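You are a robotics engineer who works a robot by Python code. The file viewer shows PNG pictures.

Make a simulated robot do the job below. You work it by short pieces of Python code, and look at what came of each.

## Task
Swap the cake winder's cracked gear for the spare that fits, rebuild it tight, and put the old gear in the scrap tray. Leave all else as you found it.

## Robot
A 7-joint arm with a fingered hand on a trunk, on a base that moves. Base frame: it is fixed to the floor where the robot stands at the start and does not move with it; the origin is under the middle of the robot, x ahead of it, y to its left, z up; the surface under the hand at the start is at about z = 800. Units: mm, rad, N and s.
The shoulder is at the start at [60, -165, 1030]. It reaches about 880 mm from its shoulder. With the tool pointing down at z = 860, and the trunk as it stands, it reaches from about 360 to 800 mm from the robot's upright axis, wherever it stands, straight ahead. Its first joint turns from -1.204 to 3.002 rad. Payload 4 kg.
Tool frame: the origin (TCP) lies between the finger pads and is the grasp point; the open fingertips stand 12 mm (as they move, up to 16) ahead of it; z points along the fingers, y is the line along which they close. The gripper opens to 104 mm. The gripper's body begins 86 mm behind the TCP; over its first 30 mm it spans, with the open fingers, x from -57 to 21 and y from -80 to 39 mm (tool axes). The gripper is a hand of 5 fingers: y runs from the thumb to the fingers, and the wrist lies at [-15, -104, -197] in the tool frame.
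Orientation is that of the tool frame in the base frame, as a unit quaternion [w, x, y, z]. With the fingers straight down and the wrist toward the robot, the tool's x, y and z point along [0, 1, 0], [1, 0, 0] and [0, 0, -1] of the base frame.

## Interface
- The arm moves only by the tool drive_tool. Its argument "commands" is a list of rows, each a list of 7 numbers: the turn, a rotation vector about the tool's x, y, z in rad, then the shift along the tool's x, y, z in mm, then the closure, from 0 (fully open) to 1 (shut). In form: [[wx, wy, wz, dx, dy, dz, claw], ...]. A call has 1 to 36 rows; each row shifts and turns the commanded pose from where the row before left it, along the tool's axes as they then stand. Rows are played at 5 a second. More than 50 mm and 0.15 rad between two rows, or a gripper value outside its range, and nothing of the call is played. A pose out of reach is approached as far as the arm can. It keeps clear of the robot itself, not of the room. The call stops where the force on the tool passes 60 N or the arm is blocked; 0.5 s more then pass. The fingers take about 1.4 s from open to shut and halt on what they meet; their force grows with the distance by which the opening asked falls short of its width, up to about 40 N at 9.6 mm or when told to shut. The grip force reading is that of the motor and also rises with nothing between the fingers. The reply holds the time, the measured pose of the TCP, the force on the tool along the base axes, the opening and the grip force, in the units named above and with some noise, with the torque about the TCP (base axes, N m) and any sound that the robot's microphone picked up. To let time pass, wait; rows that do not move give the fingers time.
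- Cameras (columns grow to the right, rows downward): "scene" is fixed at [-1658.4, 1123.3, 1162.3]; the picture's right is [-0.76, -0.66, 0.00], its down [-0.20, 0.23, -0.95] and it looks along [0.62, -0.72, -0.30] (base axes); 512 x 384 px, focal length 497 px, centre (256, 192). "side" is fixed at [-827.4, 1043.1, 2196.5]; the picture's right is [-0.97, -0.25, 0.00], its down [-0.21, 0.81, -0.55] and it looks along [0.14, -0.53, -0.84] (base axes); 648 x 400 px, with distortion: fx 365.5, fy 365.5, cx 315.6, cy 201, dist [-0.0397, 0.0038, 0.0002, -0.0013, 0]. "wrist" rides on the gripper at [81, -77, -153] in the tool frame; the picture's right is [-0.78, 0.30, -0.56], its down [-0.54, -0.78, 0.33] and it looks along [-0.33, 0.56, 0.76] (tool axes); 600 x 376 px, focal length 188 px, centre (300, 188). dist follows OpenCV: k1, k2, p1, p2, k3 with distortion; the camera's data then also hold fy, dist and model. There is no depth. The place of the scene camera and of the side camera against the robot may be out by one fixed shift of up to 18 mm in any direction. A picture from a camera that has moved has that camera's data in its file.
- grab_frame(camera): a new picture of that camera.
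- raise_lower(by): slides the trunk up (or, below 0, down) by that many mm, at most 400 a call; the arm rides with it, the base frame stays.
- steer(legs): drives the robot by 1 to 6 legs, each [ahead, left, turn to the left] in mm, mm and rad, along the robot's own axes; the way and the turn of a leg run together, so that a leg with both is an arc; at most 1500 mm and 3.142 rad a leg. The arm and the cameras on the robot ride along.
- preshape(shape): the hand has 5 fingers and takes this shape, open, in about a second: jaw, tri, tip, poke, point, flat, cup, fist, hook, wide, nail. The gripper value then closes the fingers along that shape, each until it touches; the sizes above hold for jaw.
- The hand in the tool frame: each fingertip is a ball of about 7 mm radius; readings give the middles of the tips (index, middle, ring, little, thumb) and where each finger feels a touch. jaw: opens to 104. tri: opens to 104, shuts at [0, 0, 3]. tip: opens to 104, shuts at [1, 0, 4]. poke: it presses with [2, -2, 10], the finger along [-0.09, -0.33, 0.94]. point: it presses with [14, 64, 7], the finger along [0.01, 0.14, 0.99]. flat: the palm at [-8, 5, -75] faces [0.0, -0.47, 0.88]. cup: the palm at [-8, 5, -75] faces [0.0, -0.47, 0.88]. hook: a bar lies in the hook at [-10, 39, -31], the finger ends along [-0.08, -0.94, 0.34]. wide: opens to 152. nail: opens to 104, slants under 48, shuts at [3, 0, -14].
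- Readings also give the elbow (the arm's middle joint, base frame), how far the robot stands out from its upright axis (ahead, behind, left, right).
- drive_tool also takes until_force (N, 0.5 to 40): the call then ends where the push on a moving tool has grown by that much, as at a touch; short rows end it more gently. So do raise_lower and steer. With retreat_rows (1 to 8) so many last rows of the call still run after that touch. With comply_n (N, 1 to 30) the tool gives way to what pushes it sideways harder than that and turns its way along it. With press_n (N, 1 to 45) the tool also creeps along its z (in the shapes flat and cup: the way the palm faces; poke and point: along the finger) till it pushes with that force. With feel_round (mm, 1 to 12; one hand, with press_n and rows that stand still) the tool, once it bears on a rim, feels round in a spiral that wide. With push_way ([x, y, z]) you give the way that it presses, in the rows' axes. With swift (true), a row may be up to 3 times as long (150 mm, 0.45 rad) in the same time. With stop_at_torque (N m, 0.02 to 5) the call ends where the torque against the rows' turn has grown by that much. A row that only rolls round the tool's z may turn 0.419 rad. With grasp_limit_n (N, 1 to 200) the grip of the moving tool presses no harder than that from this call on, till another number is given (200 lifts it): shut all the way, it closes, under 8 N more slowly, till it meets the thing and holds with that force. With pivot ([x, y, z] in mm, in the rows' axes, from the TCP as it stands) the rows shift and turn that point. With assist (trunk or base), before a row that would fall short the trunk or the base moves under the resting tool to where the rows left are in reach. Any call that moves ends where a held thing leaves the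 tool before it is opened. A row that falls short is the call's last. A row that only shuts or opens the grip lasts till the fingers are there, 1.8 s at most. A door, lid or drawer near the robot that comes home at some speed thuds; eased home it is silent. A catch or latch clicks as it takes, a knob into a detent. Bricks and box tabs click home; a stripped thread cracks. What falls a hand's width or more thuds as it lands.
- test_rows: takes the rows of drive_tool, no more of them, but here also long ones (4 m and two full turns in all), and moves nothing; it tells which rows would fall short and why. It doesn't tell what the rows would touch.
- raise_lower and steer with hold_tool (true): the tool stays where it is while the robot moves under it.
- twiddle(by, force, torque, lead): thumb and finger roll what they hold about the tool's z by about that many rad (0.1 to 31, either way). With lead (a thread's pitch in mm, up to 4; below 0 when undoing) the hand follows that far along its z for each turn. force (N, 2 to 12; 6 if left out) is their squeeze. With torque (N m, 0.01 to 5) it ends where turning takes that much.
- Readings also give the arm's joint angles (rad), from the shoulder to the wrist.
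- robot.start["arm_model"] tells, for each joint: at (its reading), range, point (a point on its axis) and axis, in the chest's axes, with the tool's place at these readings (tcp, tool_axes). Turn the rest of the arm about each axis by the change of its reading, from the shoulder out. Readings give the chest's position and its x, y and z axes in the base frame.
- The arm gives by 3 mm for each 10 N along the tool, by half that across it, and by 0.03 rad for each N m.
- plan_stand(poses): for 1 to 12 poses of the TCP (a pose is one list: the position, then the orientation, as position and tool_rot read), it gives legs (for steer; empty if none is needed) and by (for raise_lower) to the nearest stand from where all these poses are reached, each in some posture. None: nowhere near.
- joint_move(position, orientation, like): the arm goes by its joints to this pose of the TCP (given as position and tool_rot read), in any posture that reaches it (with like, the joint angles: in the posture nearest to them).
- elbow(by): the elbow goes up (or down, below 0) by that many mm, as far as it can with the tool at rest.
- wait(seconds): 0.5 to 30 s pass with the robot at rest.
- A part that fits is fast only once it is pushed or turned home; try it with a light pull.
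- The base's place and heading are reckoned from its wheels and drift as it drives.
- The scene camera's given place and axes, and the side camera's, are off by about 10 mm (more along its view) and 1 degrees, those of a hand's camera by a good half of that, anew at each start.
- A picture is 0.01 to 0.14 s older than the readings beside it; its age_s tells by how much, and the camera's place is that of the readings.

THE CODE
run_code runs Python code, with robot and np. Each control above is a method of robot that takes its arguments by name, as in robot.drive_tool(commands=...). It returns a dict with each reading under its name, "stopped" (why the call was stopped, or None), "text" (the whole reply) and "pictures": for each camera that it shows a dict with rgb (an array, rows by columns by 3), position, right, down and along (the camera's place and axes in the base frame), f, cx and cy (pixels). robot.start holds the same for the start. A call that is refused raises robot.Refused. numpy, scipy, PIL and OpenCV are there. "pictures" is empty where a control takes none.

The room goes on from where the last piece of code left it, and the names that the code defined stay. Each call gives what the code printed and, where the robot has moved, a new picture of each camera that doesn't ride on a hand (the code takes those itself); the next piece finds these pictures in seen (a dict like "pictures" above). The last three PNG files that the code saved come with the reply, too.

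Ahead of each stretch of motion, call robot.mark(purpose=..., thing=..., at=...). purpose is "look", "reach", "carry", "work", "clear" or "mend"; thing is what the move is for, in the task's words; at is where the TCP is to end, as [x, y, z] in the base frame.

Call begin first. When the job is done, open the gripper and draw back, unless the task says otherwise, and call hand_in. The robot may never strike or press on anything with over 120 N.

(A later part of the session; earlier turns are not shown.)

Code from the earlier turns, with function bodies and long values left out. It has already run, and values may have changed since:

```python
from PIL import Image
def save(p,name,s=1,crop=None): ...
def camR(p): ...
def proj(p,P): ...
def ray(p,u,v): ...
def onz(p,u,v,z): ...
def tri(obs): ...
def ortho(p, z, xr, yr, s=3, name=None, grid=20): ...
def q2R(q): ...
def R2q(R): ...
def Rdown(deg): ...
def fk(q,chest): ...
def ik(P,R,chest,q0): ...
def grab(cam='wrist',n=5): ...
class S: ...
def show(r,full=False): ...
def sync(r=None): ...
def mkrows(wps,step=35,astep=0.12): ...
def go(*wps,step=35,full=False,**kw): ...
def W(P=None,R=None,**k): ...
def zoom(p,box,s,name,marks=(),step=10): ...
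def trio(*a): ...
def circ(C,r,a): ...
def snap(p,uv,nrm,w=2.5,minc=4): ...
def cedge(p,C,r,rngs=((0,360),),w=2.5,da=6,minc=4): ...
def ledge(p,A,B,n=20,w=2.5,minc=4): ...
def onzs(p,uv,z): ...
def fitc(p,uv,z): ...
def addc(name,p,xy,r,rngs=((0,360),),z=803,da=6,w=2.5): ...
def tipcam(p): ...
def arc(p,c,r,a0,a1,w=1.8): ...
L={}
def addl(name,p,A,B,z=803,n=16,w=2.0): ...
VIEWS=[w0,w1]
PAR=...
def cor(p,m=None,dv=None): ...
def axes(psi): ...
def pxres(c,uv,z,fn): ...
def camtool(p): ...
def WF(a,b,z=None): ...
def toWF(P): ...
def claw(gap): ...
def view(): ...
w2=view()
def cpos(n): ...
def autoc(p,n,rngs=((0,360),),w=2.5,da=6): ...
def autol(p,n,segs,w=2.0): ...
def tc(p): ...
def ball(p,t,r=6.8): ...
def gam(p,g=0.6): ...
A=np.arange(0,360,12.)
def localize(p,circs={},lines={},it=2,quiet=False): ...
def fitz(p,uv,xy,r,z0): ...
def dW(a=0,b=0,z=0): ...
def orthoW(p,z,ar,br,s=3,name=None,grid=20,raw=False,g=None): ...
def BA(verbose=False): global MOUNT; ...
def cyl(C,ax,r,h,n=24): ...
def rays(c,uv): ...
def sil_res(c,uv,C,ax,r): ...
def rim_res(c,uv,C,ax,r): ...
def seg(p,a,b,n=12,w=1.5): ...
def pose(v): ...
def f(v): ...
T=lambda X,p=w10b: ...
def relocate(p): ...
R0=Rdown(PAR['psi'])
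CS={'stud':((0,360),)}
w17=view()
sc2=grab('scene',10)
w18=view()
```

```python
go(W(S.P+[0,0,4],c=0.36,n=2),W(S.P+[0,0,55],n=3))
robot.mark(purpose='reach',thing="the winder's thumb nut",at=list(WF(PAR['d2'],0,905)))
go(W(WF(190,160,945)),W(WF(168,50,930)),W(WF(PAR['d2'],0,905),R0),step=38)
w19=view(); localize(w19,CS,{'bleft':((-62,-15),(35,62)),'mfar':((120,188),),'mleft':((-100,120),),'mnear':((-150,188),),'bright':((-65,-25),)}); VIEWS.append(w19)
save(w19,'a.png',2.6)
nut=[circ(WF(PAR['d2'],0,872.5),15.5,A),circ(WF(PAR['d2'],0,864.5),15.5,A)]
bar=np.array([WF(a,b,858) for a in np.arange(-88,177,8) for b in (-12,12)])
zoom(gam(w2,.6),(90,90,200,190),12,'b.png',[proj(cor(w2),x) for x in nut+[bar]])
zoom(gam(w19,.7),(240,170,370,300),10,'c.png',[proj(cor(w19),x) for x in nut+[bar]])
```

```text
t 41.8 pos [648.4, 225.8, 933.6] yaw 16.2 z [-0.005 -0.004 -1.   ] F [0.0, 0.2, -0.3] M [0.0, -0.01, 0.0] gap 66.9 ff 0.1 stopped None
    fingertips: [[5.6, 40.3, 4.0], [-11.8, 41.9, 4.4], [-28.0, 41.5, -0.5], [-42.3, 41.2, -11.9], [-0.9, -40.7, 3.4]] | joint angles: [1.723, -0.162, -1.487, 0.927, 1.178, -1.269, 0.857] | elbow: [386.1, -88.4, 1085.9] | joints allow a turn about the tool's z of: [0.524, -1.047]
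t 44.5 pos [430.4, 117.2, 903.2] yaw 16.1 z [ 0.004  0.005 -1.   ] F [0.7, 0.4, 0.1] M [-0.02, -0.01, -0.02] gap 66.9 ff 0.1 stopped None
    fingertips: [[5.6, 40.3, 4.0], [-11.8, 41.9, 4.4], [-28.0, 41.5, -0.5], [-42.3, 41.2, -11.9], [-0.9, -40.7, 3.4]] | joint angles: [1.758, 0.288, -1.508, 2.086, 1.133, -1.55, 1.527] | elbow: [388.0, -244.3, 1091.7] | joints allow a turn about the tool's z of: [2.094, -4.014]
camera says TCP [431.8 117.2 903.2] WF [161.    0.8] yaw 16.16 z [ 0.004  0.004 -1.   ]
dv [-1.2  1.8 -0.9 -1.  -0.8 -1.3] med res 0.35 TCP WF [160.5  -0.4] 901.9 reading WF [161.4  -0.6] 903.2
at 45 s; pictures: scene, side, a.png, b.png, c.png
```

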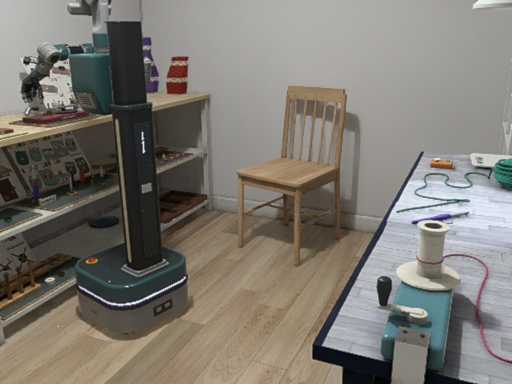

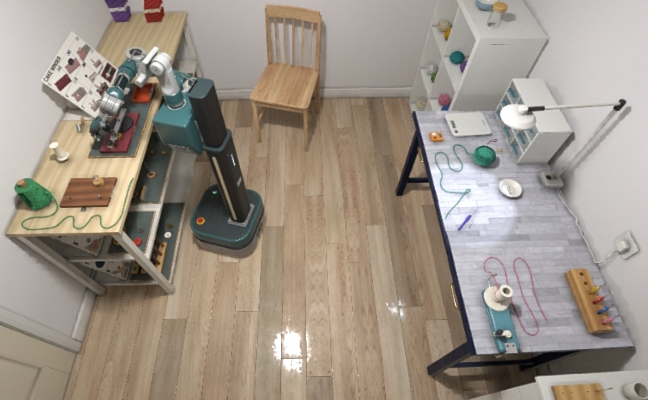

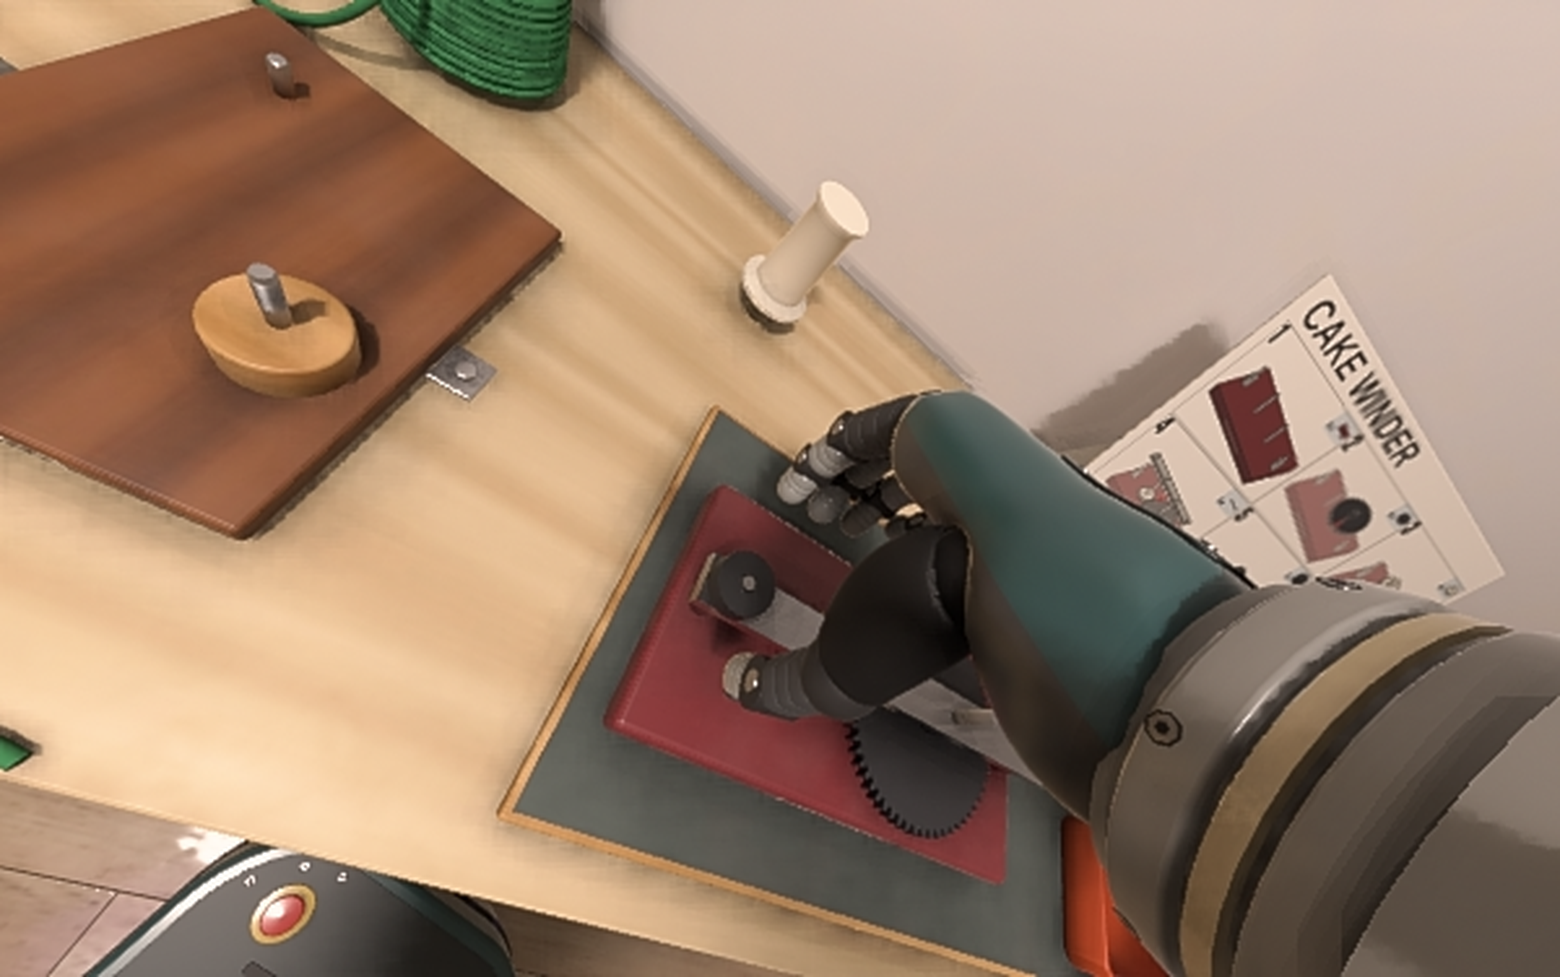

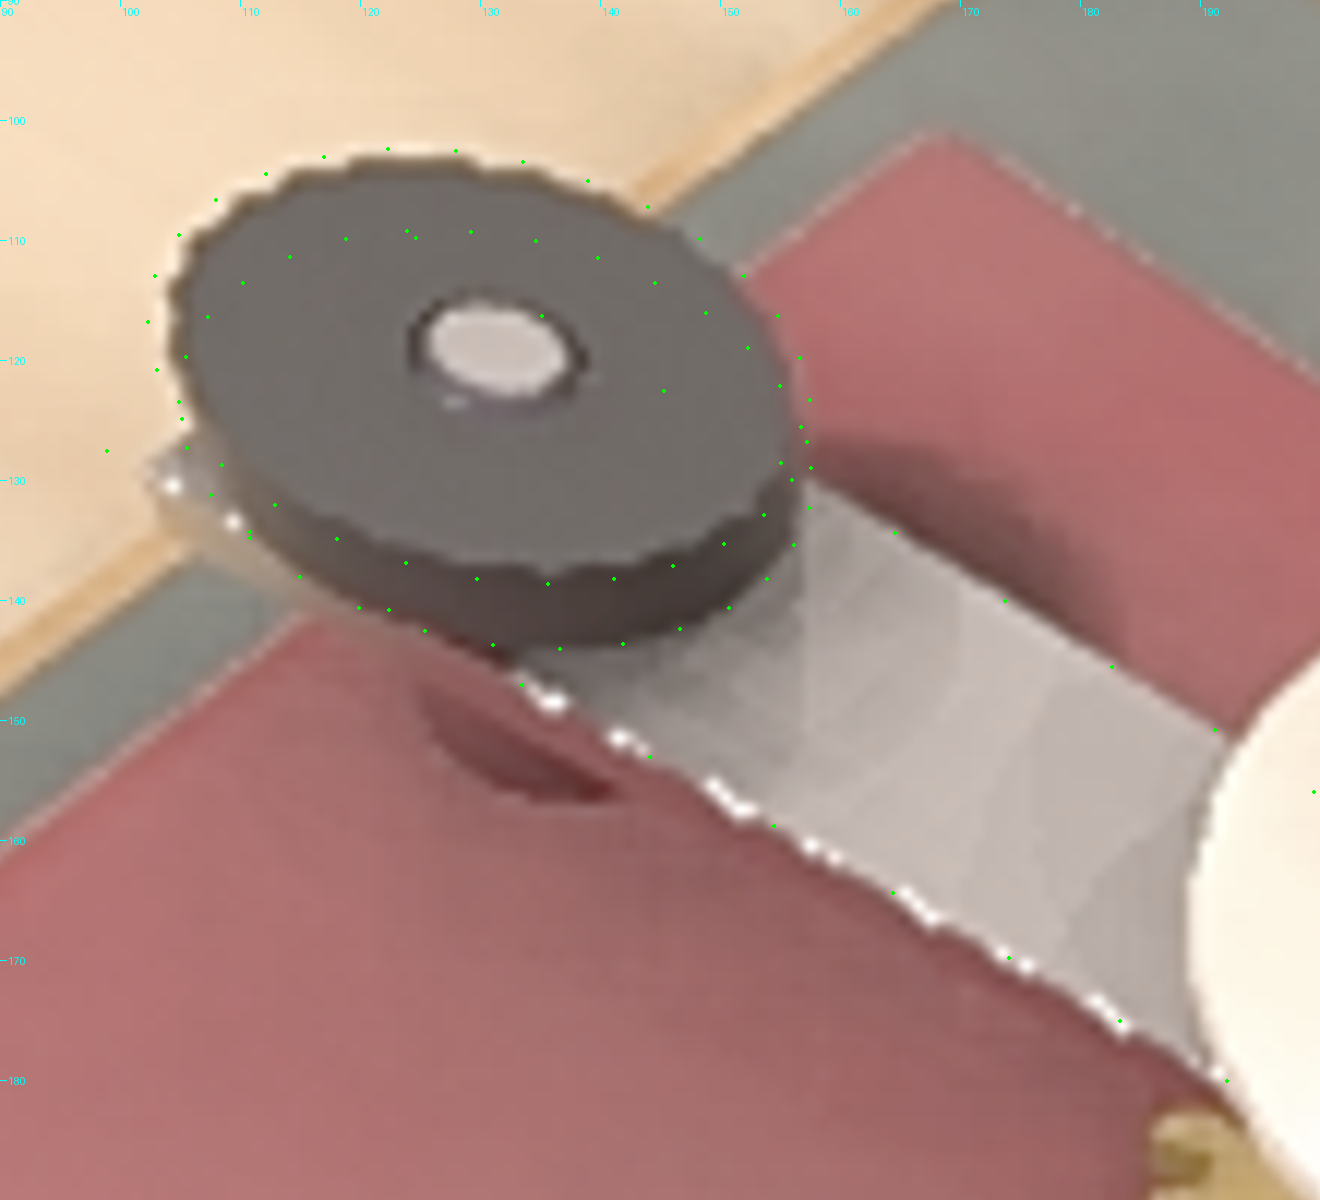

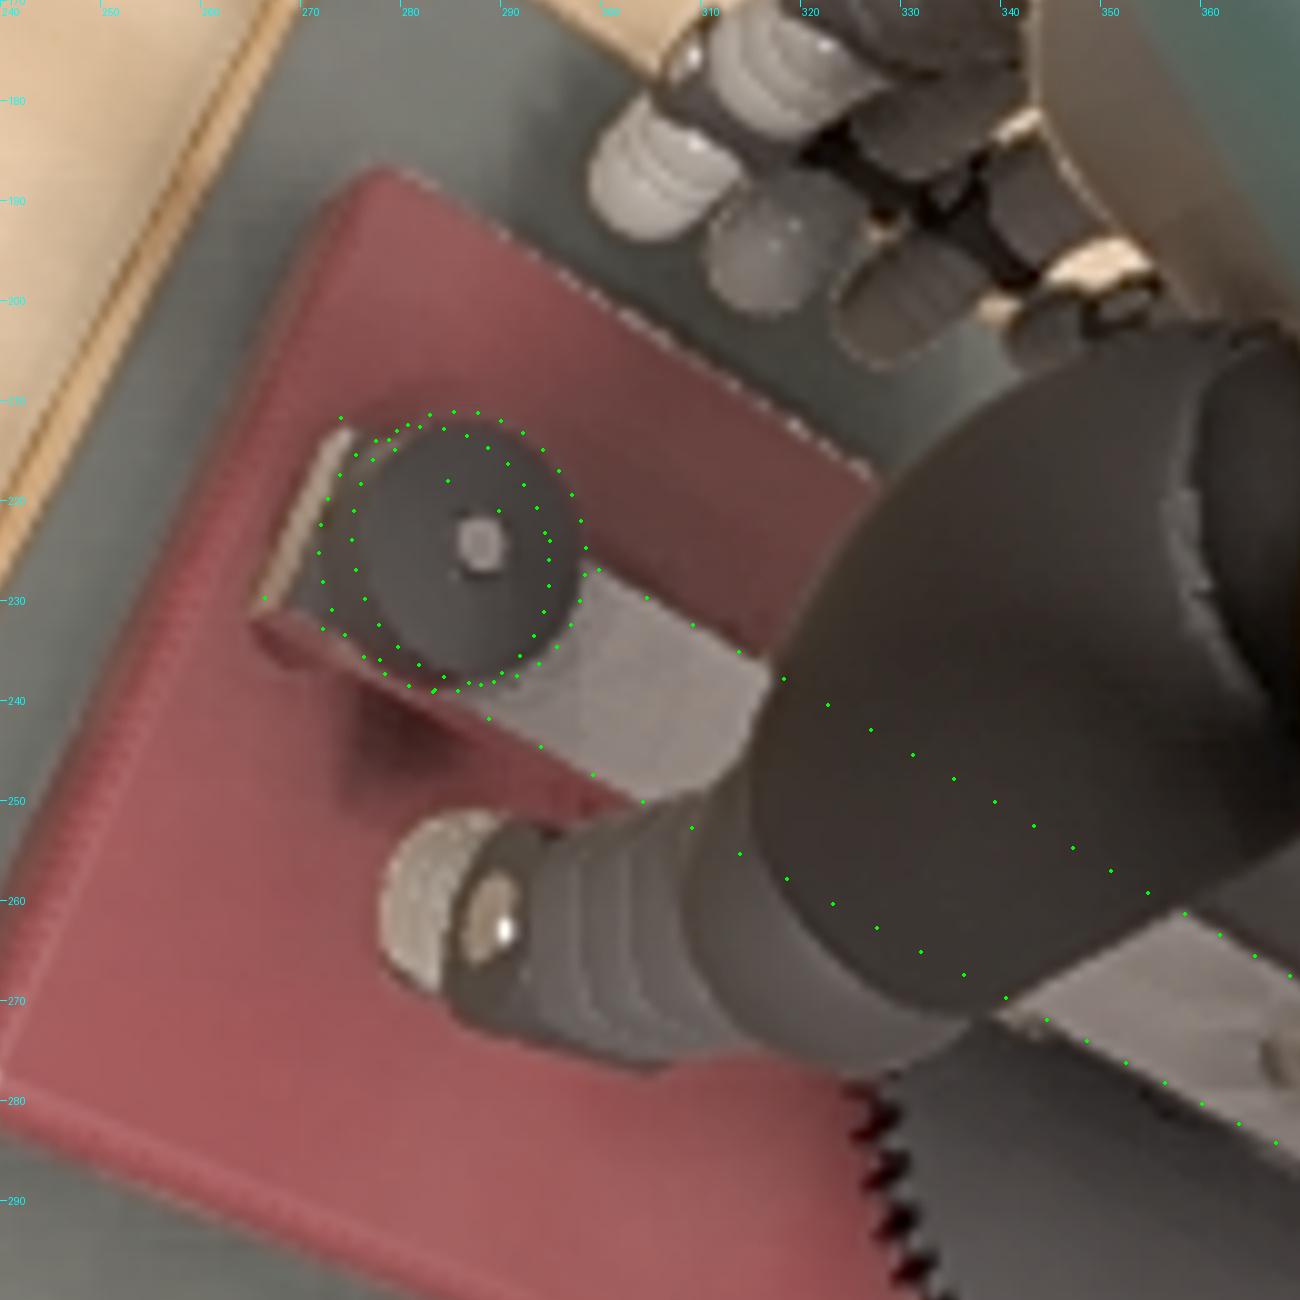

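```python
del L['bleft'][id(w19)]
LN={'mfar':((120,188),),'mleft':((-100,120),),'mnear':((-150,188),),'bright':((-65,-25),)}
localize(w19,CS,LN); BA(); print(relocate(w19))
show(robot.preshape(shape='tip')); S.claw=0
S.P=(w19['lP']+w19['rP'])/2; S.R=w19['lR'].copy()
go(W(WF(PAR['d2']-0.7,0,872.5),R0,c=0.58),W(n=1),step=11)
w20=view(); localize(w20,CS,LN)
nut=[circ(WF(PAR['d2'],0,872.5),15,A),circ(WF(PAR['d2'],0,864.5),15,A)]
zoom(gam(w20,.7),(250,165,370,285),10,'c.png',[proj(cor(w20),x) for x in nut]+[ball(w20,w20['tips'][i]) for i in (0,4)])
```

```text
dv [-1.2  1.8 -0.8 -1.  -0.9 -1.3] med res 0.3 TCP WF [160.4  -0.4] 901.8 reading WF [161.4  -0.6] 903.2

mount [12.5 -8.4 -6.6 -2.8 -0.  -5.8] [2.2 1.5 2.8 0.4 0.6 1.2]
views [[0.2, 0.1, -0.3], [0.3, 0.1, 0.0], [0.7, -0.6, 0.3], [-0.3, 0.0, 0.9], [-0.7, -0.7, -0.2], [0.5, 0.5, 0.9], [-0.3, 0.6, -0.7], [0.1, 0.4, 0.1], [-0.5, -0.4, -0.9]]
Ax=475.9(0.6), Ay=-37.6(0.5), psi=15.9(0.2), d=84.6(0.3), d2=160.4(0.6), hub_z=891.0(0.9), hub_r=13.1(0.1), sptop_z=966.1(0.9), sptop_r=20.1(0.1), spbot_z=887.1(1.0), spbot_r=28.2(0.1), stud_z=874.1(1.0), stud_r=3.0(0.0), bz=827.2(1.1), bleft=176.4(0.7), bright=-91.6(0.5), mz=807.1(1.1), mfar=126.5(0.5), mnear=-106.2(0.4), mleft=193.3(0.7), mpsi=15.9(0.2), tip_r=6.8(0.2)
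(array([160.7,  -0.5]), np.float64(902.3))
t 45.4 pos [430.2, 117.1, 903.3] yaw 16.1 z [ 0.005  0.006 -1.   ] F [0.1, -1.1, 0.5] M [-0.04, -0.03, -0.01] gap 101.8 ff 0.0 stopped None
    fingertips: [[1.2, 56.8, 3.9], [-8.6, -2.7, -41.8], [-25.1, -6.2, -52.8], [-36.2, -10.0, -57.0], [-0.2, -58.0, 1.8]] | joint angles: [1.758, 0.288, -1.508, 2.087, 1.133, -1.55, 1.527] | elbow: [383.5, -242.8, 1092.2]
t 46.7 pos [432.4, 116.4, 873.7] yaw 16.1 z [ 0.004  0.005 -1.   ] F [-1.0, 0.4, -0.1] M [-0.01, -0.06, 0.0] gap 46.7 ff 0.1 stopped None
    fingertips: [[-0.3, 30.3, 3.7], [-8.9, -2.7, -47.1], [-24.5, -6.9, -55.0], [-36.2, -8.3, -62.2], [0.1, -30.8, 3.4]] | joint angles: [1.705, 0.29, -1.557, 2.098, 1.056, -1.525, 1.548] | elbow: [390.5, -245.6, 1074.7] | joints allow a turn about the tool's z of: [2.094, -4.014]
camera says TCP [432.9 115.7 871.9] WF [159.2   0.6] yaw 16.16 z [ 0.004  0.005 -1.   ]
dv [-0.3  1.2 -0.6  0.7  0.5  0.7] med res 0.18 TCP WF [159.5   1.4] 872.6 reading WF [160.1   0.4] 873.7
at 47 s; pictures: scene, side, c.png
```

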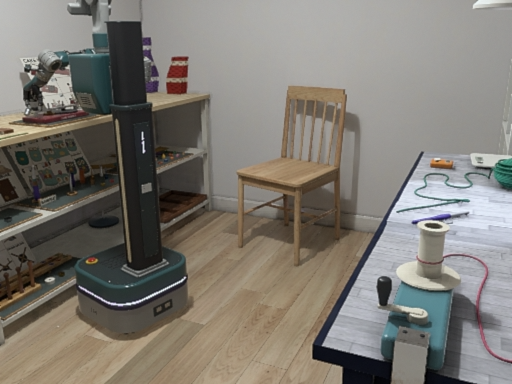

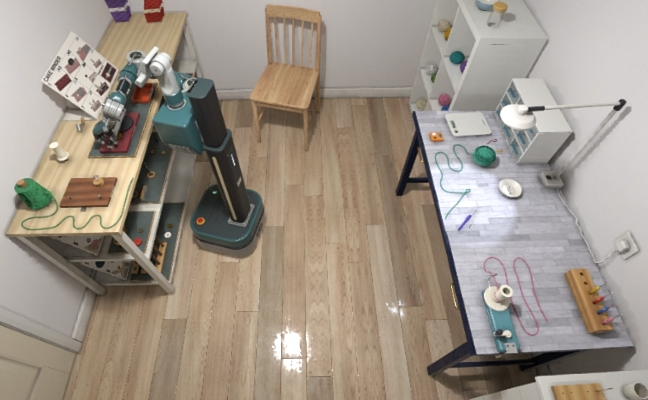

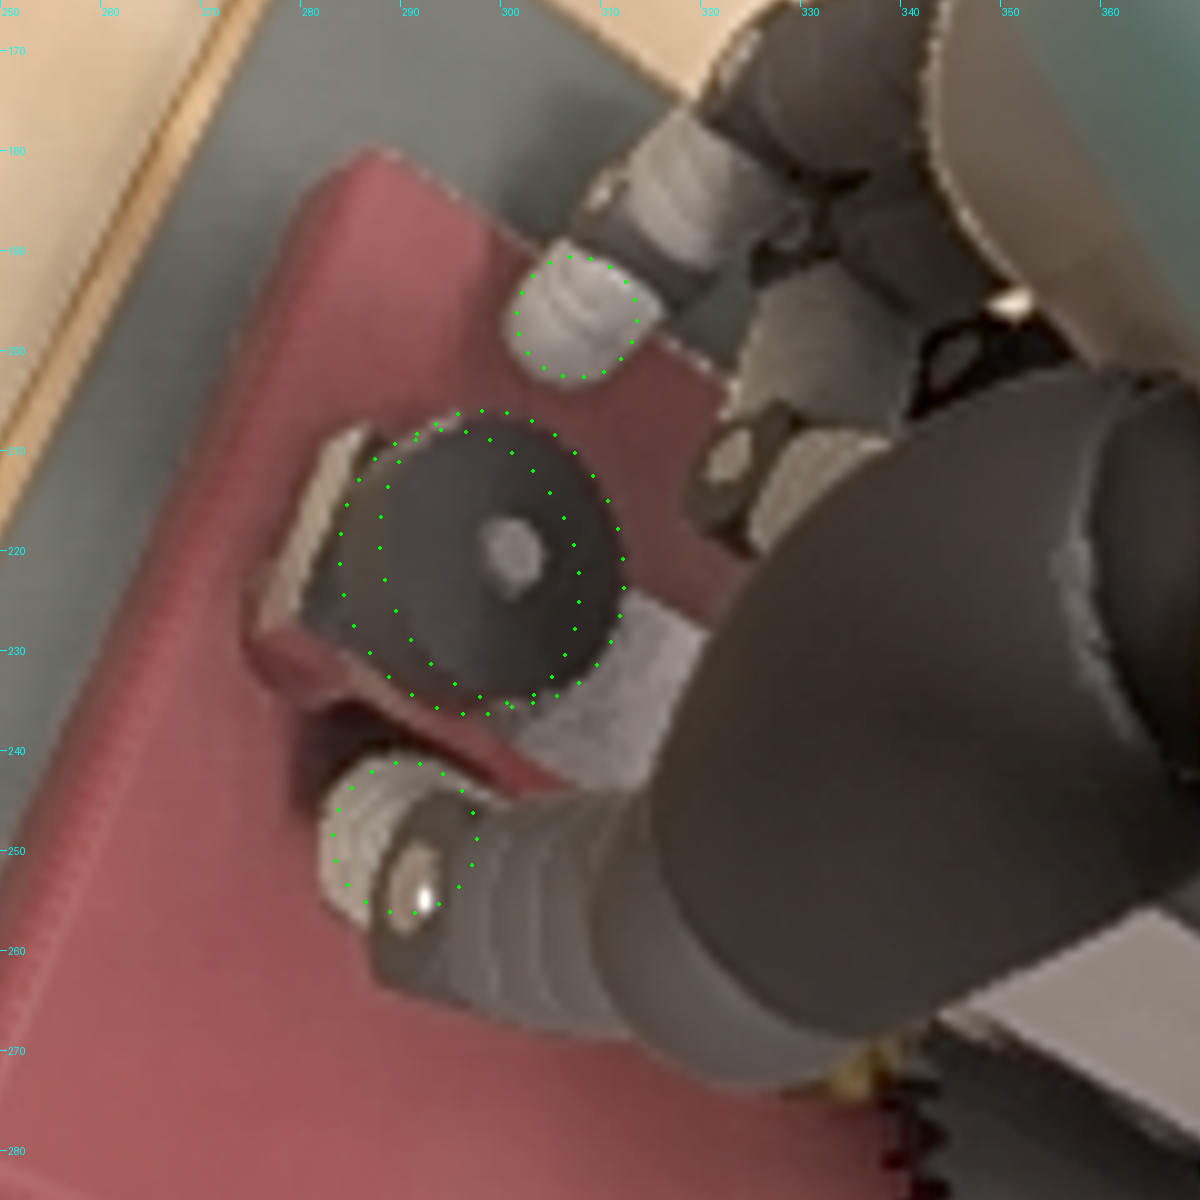

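```python
robot.mark(purpose='work',thing='unscrew the thumb nut',at=list(WF(PAR['d2'],0,880)))
go(W(S.P+dW(0.7,-1.0,-0.3),c=0.65,n=1))
G_nut=dict(P=S.P.copy(),R=S.R.copy(),read=S.last)
r=robot.twiddle(by=-6.28,force=10,lead=-1.25); show(r); sync(r)
w21=view(); localize(w21,{},LN)
zoom(gam(w21,.7),(250,165,370,285),10,'c.png',[proj(cor(w21),x) for x in nut+[circ(cpos('stud'),3,A)]])
```

```text
t 47.4 pos [429.7, 116.6, 873.2] yaw 16.3 z [-0.003  0.002 -1.   ] F [-0.7, 0.0, -0.5] M [0.0, 0.02, 0.0] gap 35.6 ff 0.0 stopped None
    fingertips: [[0.4, 21.8, 3.8], [-9.0, -4.5, -48.0], [-25.1, -7.0, -55.8], [-36.2, -8.3, -62.2], [0.8, -24.7, 3.2]] | joint angles: [1.705, 0.286, -1.555, 2.096, 1.065, -1.531, 1.546] | elbow: [386.8, -240.1, 1073.8] | joints allow a turn about the tool's z of: [1.745, -4.014]
t 73.9 pos [429.5, 116.7, 874.1] yaw -164.2 z [-0.006  0.002 -1.   ] F [-0.5, -0.8, 0.2] M [0.02, -0.01, -0.02] gap 27.4 ff 0.0 stopped None
    mean force: [0.24, -0.37, 0.06] | fingertips: [[0.4, 21.8, 3.8], [-9.0, -4.5, -48.0], [-25.1, -7.0, -55.8], [-36.2, -8.3, -62.2], [-0.1, -23.1, 3.3]] | joint angles: [1.62, -0.035, -1.497, 1.19, 2.161, -2.0, -2.042] | elbow: [399.4, -132.2, 1047.1] | fingers rolled: -6.283 | strokes: 3
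camera says TCP [431.2 116.5 873.2] WF [160.5  -0.7] yaw -164.07 z [-0.004  0.004 -1.   ]
dv [-1.5 -0.3 -2.5  1.9 -0.6  0.8] med res 0.26 TCP WF [159.4   0.9] 874.0 reading WF [161.1  -2.3] 874.1
at 74 s; pictures: scene, side, c.png
```

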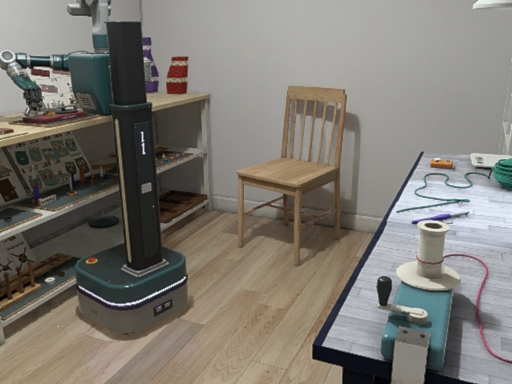

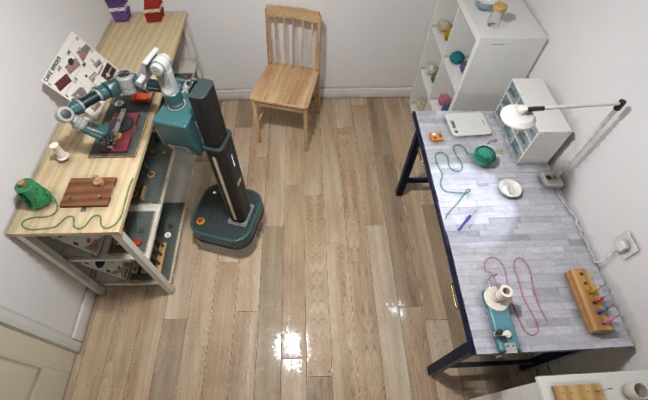

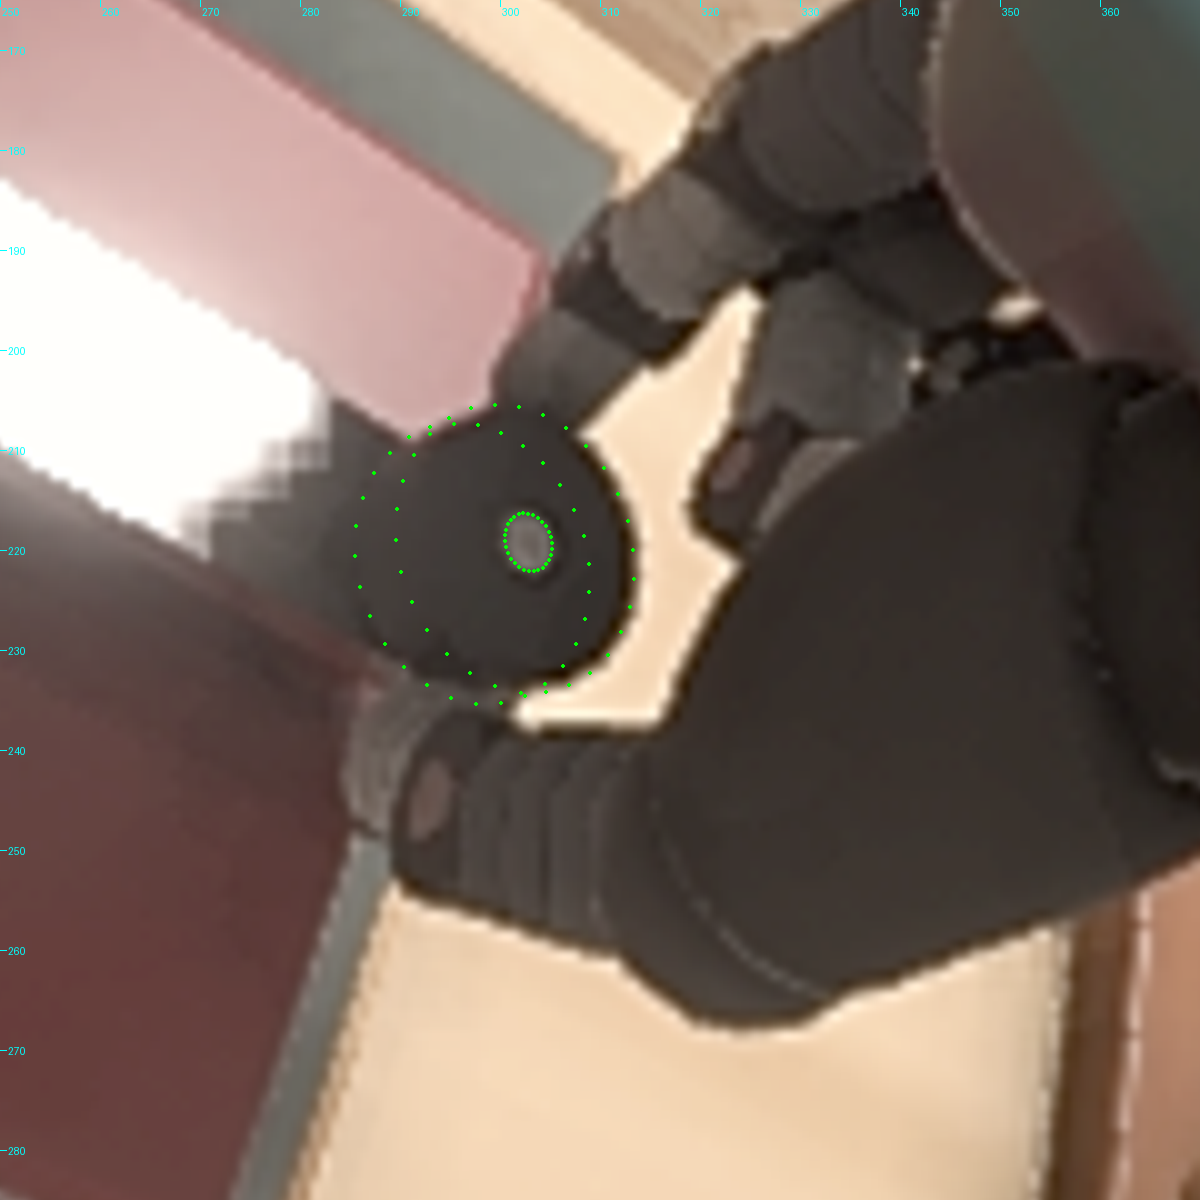

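```python
print(S.last['text'])
zoom(gam(w21,.8),(0,0,600,376),2.6,'a.png',w21['marks'],step=50)
save(grab('side',6),'b.png',6,(20,20,230,220))
```

```text
time_s: 73.9
position: [429.5, 116.7, 874.1]
tool_rot: [0.001, 0.798, -0.603, -0.003]
contact_force: [-0.5, -0.8, 0.2]
mean force: [0.24, -0.37, 0.06]
moment: [0.02, -0.01, -0.02]
finger_gap: 27.4
finger_force: 0.0
shape: tip
fingertips: [[0.4, 21.8, 3.8], [-9.0, -4.5, -48.0], [-25.1, -7.0, -55.8], [-36.2, -8.3, -62.2], [-0.1, -23.1, 3.3]]
joint angles: [1.62, -0.035, -1.497, 1.19, 2.161, -2.0, -2.042]
elbow: [399.4, -132.2, 1047.1]
trunk travel left (down, up): [-517.0, 393.0]
robot x, y, heading: [0.6, 1.6, -0.002]
stands out: [583.0, 240.0, 240.0, 240.0]
chest position: [3.1, 0.2, 1027.9]
chest axes: [[1.0, 0.0, -0.003], [0.0, 1.0, 0.0005], [0.003, -0.0005, 1.0]]
fingers rolled: -6.283
strokes: 3
at 74 s; pictures: a.png, b.png
```

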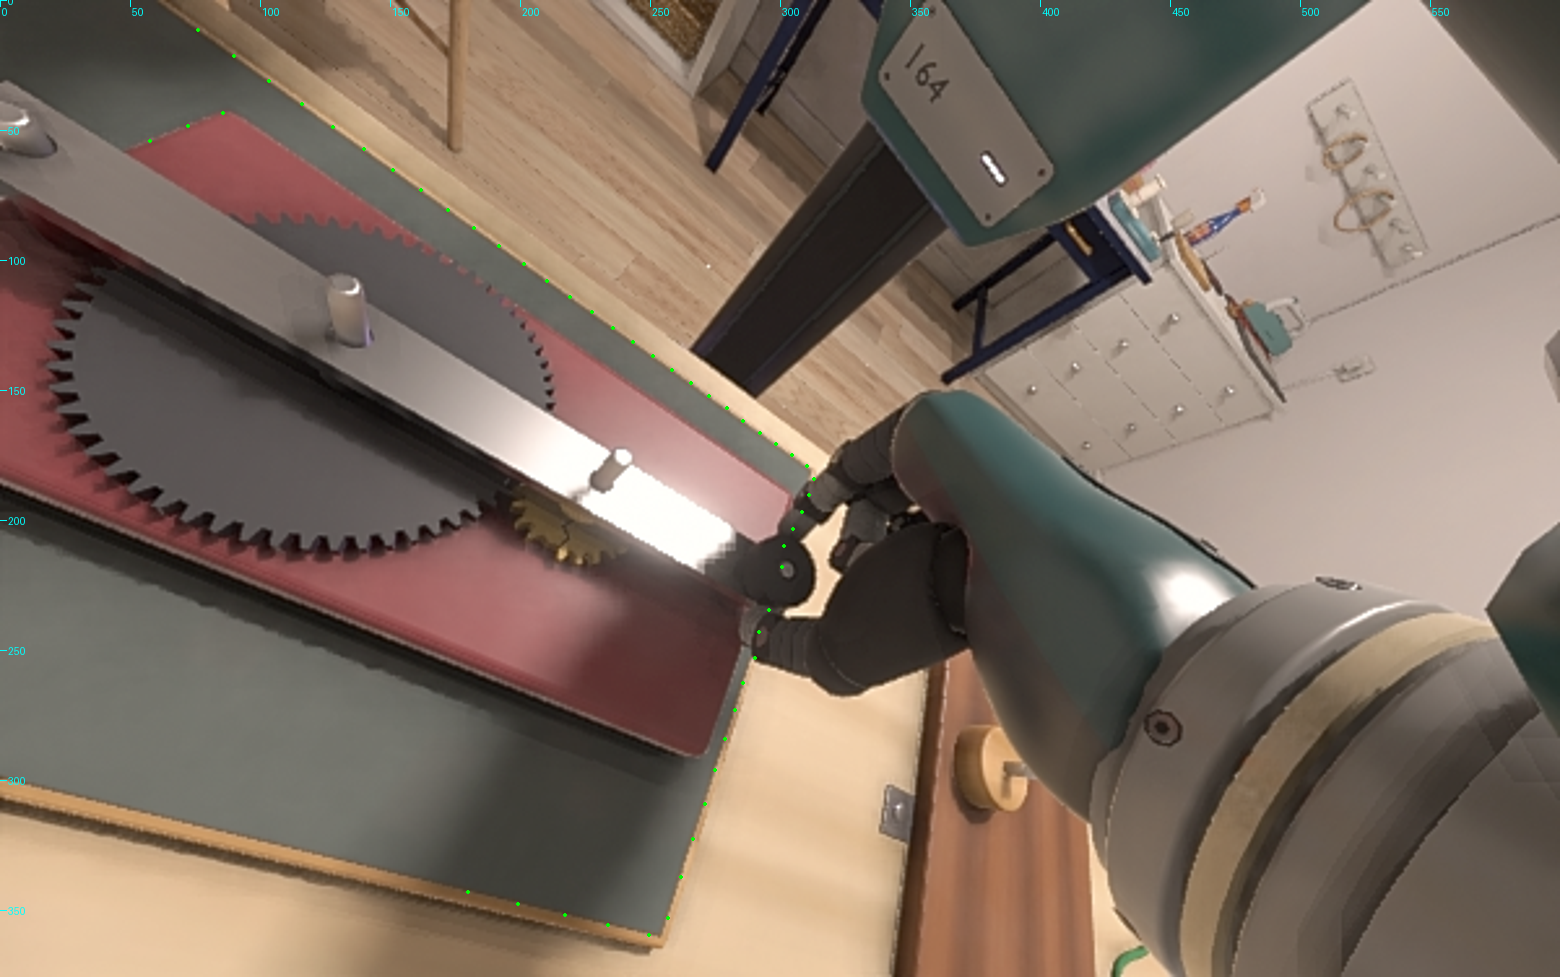

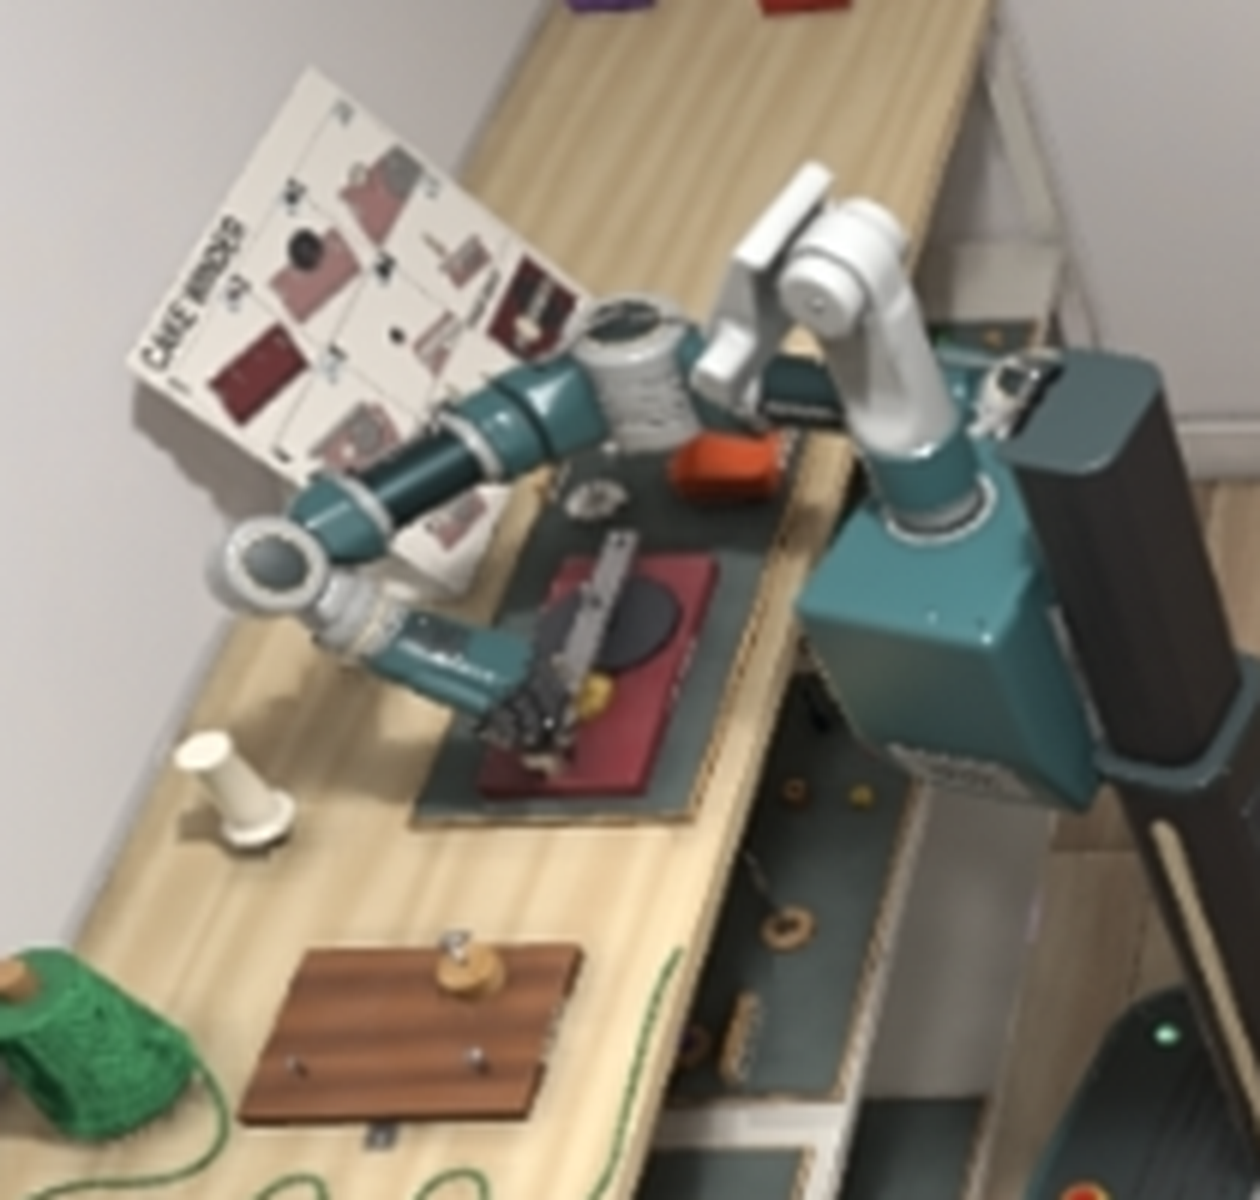

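```python
LR={'mfar':((-20,188),),'mleft':((55,120),),'mnear':((-150,185),),'bright':((-65,-25),)}
localize(w21,CS,LR); VIEWS+= [w20,w21]; BA()
for p in (w19,w20,w21): print(relocate(p))
def nutz(p,z0,rng):
    c=cor(p); C=WF(PAR['d2'],0,z0); uv=cedge(c,C,15,rng,w=2,da=4); return fitz(p,uv,C[:2],14.8,z0),fitc(c,uv,z0),uv
a=nutz(w20,872.5,((-85,-10),)); print(a[:2]); b=nutz(w21,873.5,((75,170),)); print(b[:2]); print(nutz(w2,872.5,((-10,130),))[:2])
zoom(gam(w20,.5),(278,200,322,244),18,'a.png',[a[2],proj(cor(w20),circ(cpos('stud'),3,A[::3]))]); zoom(gam(w21,.5),(278,200,322,244),18,'b.png',[b[2],proj(cor(w21),circ(cpos('stud'),3,A[::3]))])
Image.fromarray(np.hstack([np.array(Image.open('a.png')),np.array(Image.open('b.png'))])).save('e.png')
```

```text
dv [-1.3 -0.2 -1.9  1.9 -0.6  1. ] med res 0.22 TCP WF [159.3   1. ] 874.2 reading WF [161.1  -2.3] 874.1

mount [11.8 -7.5 -5.1 -2.7  0.  -6.8] [1.8 1.3 2.2 0.4 0.4 0.7]
views [[0.3, 0.0, -0.4], [0.3, 0.1, -0.1], [0.7, -0.6, 0.1], [-0.4, -0.0, 0.8], [-0.8, -0.7, -0.4], [0.4, 0.5, 0.7], [-0.3, 0.6, -0.8], [-0.1, 0.4, -0.1], [-0.9, -0.4, -1.1], [0.3, 0.5, 0.5], [0.4, -0.2, 0.7]]
Ax=475.3(0.4), Ay=-37.4(0.4), psi=16.0(0.2), d=84.6(0.3), d2=160.5(0.5), hub_z=891.5(0.8), hub_r=13.1(0.1), sptop_z=966.7(0.7), sptop_r=20.1(0.1), spbot_z=887.7(0.7), spbot_r=28.2(0.1), stud_z=874.6(0.7), stud_r=3.0(0.0), bz=827.7(0.9), bleft=176.5(0.6), bright=-91.7(0.5), mz=807.7(0.9), mfar=126.4(0.4), mnear=-106.3(0.3), mleft=193.4(0.6), mpsi=16.0(0.2), tip_r=6.8(0.2)
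(array([160.5,  -0. ]), np.float64(902.1))
(array([159.3,   1.9]), np.float64(872.4))
(array([159.8,   0.4]), np.float64(873.9))
((array([873.32798296]), np.float64(0.08752664554219426)), (array([431.90601785, 115.939613  ,  14.22973638]), np.float64(0.09974870980977806)))
((array([874.22733383]), np.float64(0.0714837349276172)), (array([430.29552379, 117.38662914,  14.5734307 ]), np.float64(0.08431185542877856)))
((array([873.18449681]), np.float64(0.18782671692965566)), (array([431.30950481, 117.35149875,  14.74883444]), np.float64(0.14302354511170476)))
at 74 s; pictures: a.png, b.png, e.png
```

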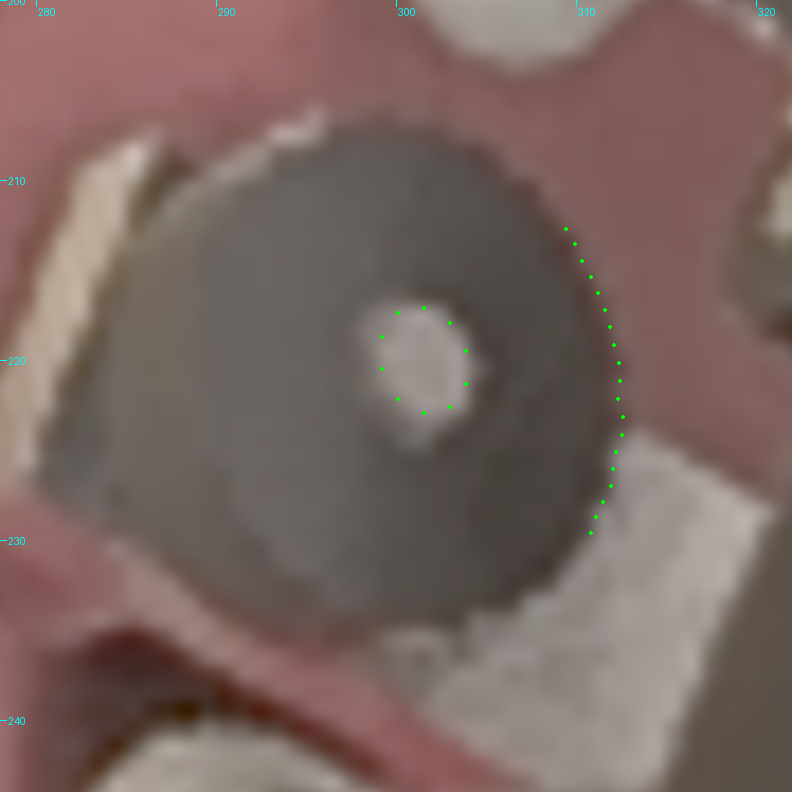

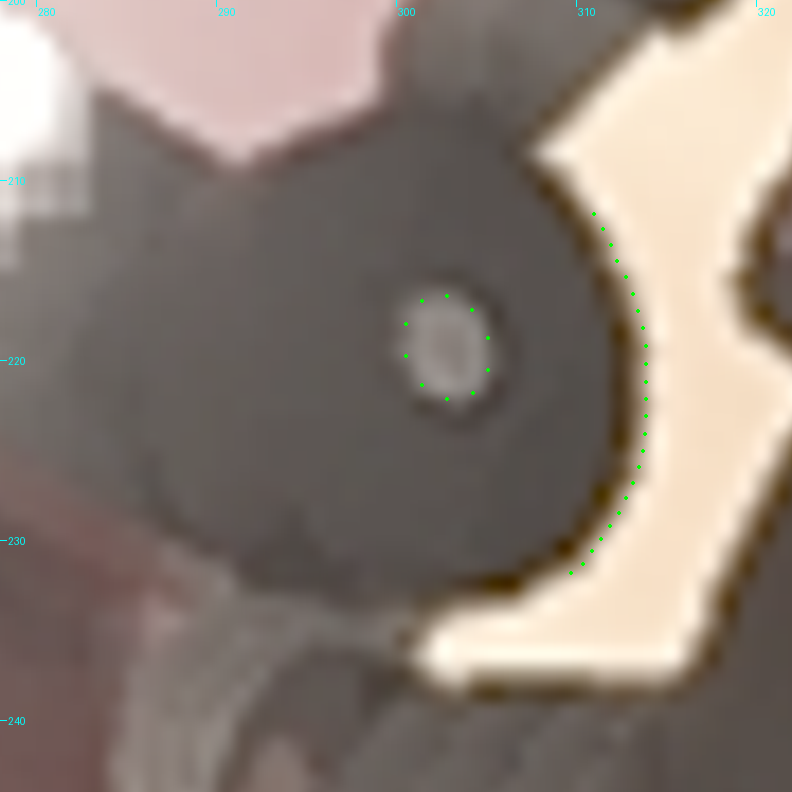

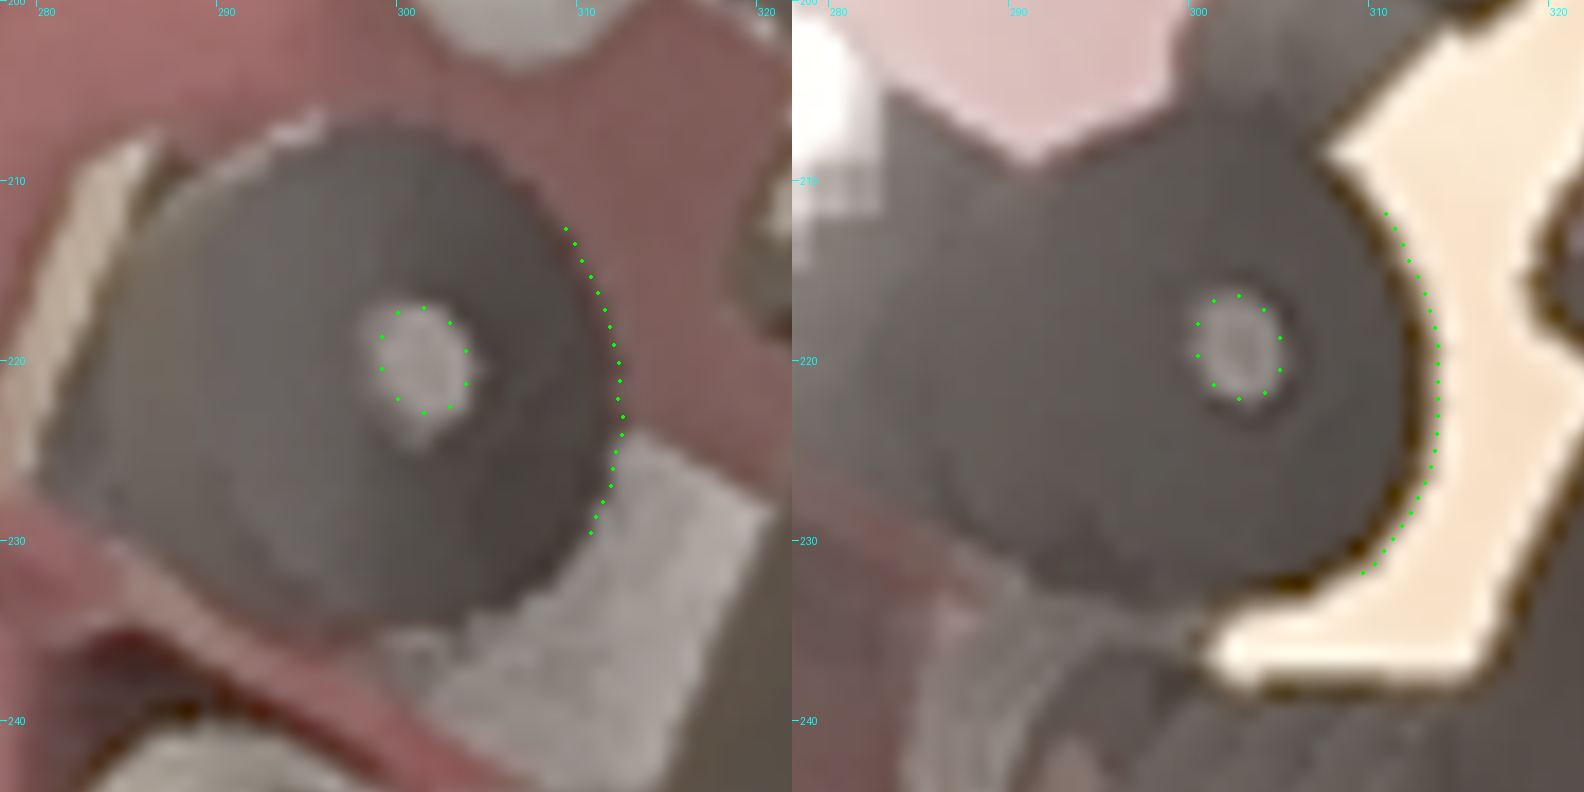

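```python
import time
t0=time.time()
r=robot.twiddle(by=-18.85,force=8,lead=-1.25); show(r); sync(r); print(time.time()-t0)
w22=view(); zoom(gam(w22,.6),(250,165,370,285),10,'c.png',[proj(cor(w22),x) for x in [circ(WF(PAR['d2'],0,878),14.8,A),circ(cpos('stud'),3,A)]])
```

```text
t 148.2 pos [430.5, 117.4, 882.3] yaw -133.9 z [-0.017  0.    -1.   ] F [-0.4, -0.8, 0.5] M [0.01, -0.03, 0.0] gap 23.4 ff 7.6 stopped it has come off its thread and is still held
    fingertips: [[0.9, 19.2, 3.1], [-8.0, -2.6, -58.1], [-24.5, -4.9, -66.3], [-36.9, -4.9, -71.1], [0.0, -19.9, 3.1]] | touch: [[0.7, 14.2, 4.2], -, -, -, [0.2, -13.7, 3.2]] | joint angles: [1.854, -0.152, -1.808, 1.182, 2.257, -2.011, -2.623] | elbow: [383.5, -95.5, 1116.7] | fingers rolled: -16.232 | strokes: 6 | stopped: it has come off its thread and is still held
138.31441950798035
camera says TCP [430.8 117.2 882. ] WF [ 1.609e+02 -1.000e-01] yaw -134.0 z [-0.018 -0.003 -1.   ]
at 148 s; pictures: scene, side, c.png
```

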